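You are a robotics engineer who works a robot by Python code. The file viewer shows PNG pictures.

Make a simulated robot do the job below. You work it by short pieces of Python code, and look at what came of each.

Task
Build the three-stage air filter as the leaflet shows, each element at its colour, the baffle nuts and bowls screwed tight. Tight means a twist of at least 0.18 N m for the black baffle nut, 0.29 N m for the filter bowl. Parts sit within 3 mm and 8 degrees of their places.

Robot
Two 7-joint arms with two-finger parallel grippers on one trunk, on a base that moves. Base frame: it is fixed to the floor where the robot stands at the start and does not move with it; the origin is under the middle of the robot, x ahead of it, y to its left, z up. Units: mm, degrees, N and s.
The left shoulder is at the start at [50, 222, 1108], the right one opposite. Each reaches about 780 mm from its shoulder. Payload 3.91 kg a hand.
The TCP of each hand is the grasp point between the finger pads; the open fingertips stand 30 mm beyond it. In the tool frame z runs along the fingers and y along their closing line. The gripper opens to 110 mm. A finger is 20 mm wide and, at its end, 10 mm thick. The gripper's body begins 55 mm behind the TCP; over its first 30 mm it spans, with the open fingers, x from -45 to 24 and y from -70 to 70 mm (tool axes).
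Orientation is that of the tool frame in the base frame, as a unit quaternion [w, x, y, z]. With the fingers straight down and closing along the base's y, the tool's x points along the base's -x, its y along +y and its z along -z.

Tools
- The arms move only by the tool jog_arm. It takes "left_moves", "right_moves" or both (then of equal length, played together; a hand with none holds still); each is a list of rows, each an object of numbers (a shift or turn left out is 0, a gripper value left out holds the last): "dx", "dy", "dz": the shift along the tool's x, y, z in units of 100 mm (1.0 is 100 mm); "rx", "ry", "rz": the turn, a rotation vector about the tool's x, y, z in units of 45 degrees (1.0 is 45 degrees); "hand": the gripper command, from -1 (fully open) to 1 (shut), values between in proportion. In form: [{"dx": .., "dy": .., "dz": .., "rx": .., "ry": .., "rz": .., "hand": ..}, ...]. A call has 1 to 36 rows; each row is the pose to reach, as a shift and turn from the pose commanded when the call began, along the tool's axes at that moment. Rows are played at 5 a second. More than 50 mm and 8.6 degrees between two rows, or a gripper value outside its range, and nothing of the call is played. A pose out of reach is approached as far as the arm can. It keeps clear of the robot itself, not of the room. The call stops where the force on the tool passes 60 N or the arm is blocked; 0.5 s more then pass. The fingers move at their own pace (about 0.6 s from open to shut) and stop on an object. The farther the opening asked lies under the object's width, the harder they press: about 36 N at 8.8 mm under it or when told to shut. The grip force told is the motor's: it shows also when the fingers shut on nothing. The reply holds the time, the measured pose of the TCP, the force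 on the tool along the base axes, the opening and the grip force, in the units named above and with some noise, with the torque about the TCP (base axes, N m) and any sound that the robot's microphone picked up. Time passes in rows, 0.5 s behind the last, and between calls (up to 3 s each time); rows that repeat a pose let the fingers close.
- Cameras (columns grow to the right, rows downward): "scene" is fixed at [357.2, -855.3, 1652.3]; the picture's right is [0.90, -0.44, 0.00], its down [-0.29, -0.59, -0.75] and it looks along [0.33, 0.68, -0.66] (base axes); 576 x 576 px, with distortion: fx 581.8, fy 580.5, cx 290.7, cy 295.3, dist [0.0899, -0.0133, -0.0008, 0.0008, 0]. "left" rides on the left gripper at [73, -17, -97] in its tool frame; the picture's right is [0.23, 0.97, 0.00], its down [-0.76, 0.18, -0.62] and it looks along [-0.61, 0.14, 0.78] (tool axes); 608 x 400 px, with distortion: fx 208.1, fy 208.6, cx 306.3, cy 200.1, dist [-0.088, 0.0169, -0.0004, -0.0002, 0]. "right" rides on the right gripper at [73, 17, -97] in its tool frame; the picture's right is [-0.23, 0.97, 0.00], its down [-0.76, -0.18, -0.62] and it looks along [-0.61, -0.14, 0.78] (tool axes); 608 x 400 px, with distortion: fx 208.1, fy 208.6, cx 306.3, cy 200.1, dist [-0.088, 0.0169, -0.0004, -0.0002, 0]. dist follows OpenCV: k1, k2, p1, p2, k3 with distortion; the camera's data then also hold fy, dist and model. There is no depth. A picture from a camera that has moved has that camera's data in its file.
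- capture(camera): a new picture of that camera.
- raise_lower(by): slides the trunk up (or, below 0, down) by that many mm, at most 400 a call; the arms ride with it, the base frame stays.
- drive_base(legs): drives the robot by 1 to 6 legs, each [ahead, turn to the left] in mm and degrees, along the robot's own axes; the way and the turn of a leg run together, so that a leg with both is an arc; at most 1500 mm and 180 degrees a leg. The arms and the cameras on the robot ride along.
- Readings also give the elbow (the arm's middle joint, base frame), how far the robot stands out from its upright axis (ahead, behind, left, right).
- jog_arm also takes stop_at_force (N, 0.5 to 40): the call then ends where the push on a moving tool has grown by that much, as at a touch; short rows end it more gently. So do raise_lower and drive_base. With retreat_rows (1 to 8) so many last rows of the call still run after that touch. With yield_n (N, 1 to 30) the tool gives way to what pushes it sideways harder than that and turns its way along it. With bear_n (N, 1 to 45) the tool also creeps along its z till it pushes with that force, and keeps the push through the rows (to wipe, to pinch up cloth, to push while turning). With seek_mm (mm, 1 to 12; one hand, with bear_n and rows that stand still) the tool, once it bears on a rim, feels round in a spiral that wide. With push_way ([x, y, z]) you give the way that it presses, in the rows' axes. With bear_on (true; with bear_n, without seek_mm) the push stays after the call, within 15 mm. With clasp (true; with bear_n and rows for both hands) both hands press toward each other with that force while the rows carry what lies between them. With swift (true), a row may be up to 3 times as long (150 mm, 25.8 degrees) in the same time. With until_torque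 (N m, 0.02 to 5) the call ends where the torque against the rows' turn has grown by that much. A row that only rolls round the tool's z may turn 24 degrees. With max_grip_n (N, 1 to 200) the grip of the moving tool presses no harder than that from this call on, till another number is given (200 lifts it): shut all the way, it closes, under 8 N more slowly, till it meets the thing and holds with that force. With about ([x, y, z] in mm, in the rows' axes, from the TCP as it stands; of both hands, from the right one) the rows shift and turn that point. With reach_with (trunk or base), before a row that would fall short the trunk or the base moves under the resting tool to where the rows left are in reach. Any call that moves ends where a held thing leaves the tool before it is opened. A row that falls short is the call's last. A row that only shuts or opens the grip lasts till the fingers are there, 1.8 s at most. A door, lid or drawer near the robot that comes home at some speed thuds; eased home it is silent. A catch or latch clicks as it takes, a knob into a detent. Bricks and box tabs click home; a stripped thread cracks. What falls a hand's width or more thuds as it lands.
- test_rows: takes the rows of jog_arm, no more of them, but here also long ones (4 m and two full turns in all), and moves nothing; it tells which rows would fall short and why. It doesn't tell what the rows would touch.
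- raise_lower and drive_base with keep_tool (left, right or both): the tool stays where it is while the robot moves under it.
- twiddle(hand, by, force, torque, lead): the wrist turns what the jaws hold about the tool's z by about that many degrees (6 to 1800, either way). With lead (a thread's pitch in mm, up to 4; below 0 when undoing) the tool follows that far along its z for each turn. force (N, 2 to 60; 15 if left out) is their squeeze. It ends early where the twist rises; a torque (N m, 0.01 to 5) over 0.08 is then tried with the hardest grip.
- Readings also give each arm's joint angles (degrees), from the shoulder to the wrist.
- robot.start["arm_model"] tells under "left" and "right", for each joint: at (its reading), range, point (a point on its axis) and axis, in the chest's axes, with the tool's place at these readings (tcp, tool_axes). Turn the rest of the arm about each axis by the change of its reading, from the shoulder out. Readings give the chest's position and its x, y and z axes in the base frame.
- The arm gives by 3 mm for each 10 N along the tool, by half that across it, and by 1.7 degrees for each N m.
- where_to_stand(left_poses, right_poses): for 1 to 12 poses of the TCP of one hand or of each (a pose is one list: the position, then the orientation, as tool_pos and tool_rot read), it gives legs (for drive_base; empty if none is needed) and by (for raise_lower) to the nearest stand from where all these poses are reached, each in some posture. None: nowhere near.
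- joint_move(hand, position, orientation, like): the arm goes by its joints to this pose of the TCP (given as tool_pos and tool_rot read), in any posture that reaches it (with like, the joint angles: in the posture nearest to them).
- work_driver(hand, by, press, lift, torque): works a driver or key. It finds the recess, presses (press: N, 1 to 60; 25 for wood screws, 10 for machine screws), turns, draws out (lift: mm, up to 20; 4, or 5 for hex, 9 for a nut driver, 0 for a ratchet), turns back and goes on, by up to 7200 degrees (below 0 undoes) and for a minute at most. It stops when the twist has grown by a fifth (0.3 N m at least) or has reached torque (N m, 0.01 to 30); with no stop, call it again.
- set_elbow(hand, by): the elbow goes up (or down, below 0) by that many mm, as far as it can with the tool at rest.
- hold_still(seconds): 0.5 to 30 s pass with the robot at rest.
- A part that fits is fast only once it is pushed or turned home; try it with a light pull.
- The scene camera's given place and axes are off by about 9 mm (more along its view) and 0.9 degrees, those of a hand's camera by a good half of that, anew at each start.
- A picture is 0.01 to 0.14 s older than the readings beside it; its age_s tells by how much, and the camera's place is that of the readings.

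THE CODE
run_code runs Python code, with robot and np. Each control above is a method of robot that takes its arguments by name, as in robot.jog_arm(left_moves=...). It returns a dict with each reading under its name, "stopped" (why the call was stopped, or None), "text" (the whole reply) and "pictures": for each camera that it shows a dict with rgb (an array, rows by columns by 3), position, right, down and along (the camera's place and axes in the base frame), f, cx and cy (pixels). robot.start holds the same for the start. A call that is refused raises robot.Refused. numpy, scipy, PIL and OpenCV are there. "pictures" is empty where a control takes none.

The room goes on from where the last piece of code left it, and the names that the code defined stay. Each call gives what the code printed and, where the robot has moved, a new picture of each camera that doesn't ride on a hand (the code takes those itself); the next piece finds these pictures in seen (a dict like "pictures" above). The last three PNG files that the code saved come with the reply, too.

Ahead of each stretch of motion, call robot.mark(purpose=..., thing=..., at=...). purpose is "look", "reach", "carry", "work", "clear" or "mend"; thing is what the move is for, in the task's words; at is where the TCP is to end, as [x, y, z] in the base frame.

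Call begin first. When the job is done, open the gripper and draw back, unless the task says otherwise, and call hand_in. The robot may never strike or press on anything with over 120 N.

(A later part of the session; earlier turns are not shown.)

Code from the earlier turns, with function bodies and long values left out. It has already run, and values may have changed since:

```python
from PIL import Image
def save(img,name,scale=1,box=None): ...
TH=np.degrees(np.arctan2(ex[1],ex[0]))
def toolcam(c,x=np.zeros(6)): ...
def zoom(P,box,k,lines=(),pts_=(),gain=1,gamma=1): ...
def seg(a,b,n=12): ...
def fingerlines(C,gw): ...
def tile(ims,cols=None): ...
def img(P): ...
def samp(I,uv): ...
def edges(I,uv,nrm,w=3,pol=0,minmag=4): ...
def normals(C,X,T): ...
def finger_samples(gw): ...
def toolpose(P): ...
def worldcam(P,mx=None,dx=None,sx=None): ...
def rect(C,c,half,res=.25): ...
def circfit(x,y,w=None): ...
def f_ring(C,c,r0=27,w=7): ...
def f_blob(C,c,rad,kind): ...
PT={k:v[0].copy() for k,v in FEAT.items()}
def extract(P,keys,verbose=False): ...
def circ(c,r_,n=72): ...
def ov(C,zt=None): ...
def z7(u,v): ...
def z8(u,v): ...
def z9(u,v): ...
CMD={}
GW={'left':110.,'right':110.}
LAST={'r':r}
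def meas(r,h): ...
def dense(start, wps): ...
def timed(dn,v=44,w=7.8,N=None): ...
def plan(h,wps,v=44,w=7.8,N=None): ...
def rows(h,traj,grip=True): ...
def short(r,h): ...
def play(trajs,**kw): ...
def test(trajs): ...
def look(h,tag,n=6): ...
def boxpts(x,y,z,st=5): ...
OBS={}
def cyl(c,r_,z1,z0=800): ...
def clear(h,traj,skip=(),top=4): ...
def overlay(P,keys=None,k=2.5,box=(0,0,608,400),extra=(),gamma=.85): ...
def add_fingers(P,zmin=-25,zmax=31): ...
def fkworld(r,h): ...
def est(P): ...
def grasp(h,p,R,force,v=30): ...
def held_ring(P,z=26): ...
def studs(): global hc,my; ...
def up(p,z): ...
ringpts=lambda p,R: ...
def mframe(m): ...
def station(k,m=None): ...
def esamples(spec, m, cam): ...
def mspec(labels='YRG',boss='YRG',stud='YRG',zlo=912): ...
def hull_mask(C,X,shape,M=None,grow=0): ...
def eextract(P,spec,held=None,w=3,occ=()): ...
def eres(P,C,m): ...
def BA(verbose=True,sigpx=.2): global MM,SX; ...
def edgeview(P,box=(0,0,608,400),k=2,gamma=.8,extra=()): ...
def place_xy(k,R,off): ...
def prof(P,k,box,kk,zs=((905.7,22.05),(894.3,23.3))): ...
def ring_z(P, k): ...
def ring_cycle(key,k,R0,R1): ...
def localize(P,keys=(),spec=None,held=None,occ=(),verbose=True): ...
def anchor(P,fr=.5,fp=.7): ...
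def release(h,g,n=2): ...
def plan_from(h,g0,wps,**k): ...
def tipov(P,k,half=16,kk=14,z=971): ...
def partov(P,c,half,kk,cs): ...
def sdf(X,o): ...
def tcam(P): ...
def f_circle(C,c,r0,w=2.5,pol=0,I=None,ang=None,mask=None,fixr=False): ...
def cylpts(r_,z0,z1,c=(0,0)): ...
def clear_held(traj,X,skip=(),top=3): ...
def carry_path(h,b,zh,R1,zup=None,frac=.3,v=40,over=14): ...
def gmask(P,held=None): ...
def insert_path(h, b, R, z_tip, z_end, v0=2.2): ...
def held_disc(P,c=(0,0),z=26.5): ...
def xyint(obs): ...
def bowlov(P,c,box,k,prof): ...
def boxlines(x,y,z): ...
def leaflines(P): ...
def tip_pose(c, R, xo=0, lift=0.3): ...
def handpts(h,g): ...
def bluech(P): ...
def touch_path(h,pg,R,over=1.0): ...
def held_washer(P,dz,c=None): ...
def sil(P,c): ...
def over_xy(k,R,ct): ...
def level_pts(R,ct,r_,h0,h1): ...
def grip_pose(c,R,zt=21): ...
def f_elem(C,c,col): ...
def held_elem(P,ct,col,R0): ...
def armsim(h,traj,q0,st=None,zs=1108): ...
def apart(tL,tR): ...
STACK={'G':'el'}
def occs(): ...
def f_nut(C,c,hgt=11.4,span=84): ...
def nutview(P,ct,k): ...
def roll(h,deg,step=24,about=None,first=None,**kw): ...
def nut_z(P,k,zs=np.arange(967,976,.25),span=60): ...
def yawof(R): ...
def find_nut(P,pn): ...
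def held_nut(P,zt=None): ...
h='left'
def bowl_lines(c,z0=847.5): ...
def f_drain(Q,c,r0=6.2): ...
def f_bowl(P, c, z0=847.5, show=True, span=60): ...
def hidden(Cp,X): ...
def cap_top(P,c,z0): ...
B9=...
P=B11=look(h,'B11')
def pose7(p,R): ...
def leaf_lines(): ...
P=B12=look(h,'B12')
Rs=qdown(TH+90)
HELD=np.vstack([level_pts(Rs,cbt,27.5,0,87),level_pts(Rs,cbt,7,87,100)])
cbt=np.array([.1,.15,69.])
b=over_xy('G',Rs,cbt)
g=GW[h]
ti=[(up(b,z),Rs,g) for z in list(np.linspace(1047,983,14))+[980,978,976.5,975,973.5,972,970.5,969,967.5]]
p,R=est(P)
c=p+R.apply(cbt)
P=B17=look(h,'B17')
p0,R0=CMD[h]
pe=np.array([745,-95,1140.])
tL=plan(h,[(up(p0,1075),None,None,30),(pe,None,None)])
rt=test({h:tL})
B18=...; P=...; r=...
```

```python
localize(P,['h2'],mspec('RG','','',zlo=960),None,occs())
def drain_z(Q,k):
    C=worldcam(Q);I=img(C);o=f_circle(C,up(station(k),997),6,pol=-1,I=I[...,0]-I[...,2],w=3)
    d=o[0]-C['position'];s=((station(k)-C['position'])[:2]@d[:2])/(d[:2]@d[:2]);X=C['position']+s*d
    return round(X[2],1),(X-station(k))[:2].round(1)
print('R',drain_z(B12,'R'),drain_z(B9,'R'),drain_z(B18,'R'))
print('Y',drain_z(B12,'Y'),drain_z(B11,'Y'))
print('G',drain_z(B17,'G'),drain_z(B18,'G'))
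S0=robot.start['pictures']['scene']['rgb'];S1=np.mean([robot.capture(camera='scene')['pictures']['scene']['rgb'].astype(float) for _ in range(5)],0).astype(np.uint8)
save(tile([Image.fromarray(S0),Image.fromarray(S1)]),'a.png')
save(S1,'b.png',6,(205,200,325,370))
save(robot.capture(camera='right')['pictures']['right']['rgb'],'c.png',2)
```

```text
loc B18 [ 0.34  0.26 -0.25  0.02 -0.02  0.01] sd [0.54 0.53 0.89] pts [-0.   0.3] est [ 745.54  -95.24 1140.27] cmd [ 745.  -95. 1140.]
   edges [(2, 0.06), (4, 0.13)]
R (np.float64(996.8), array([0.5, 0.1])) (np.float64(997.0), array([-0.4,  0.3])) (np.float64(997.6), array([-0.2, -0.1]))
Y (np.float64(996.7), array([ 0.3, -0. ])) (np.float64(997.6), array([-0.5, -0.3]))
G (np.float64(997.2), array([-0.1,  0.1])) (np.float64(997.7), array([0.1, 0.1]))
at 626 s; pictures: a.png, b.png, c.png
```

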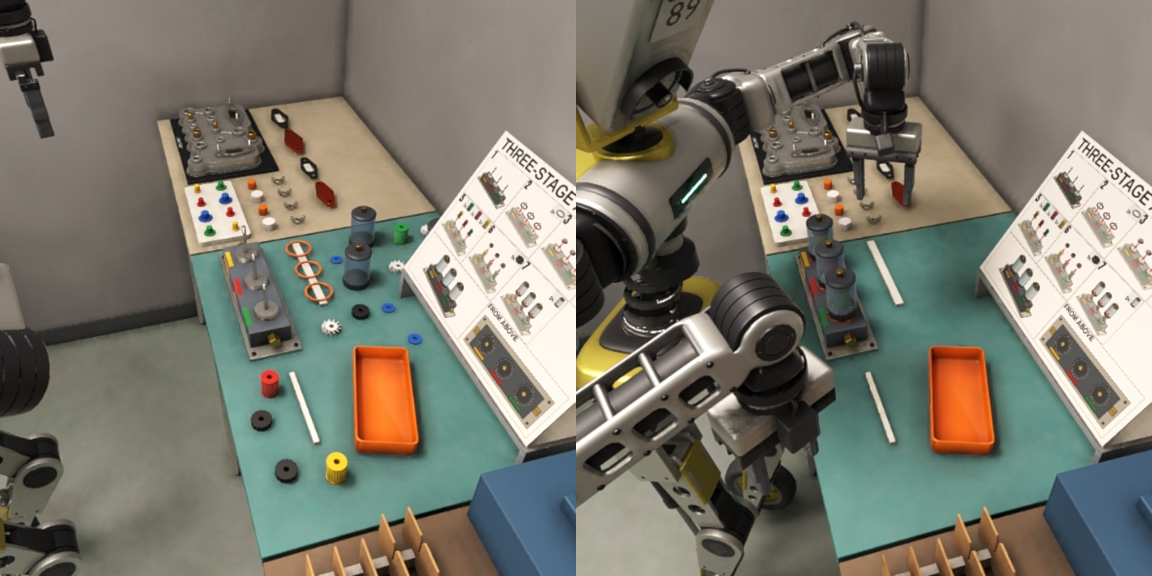

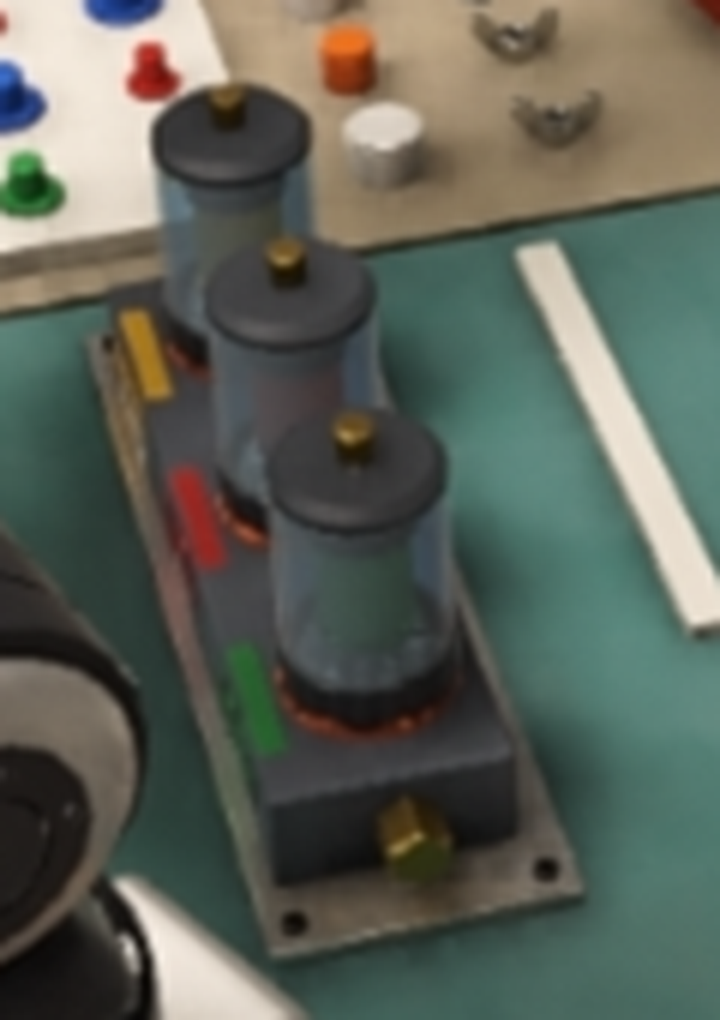

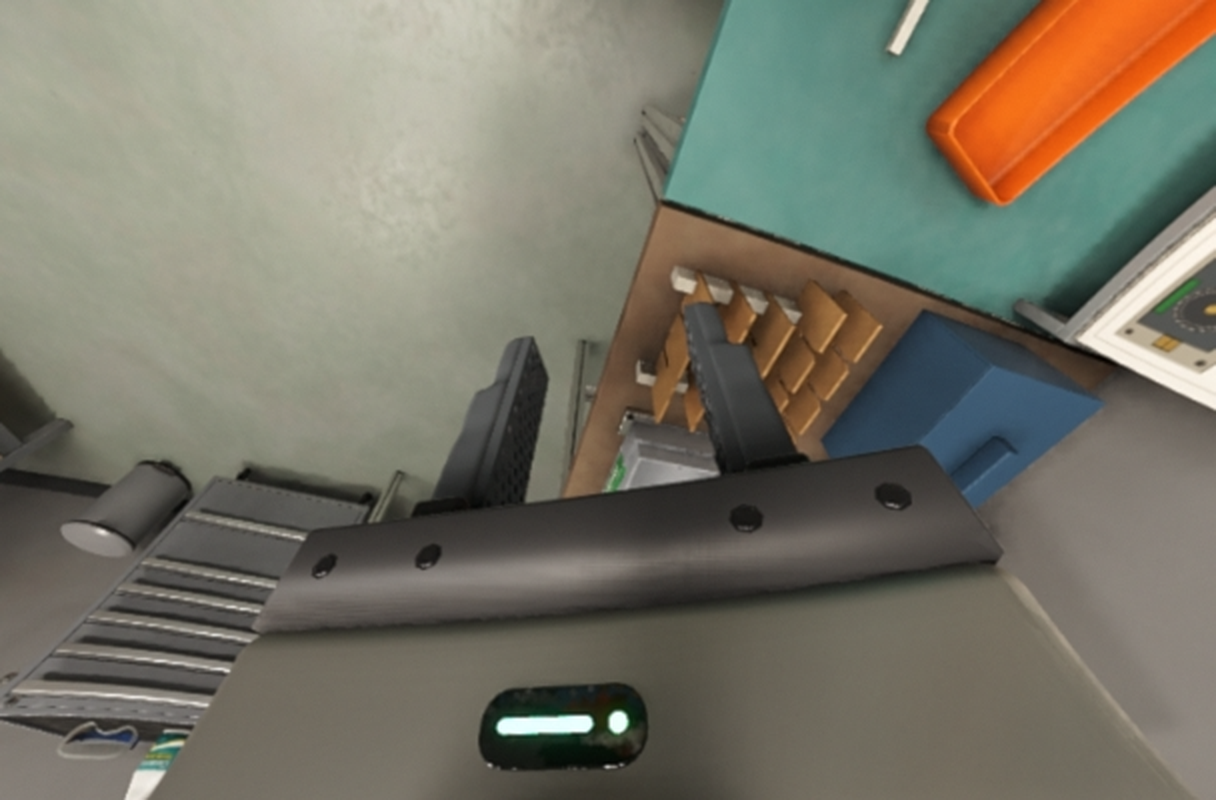

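Request:
hand_in()

```text
Handed in.
```

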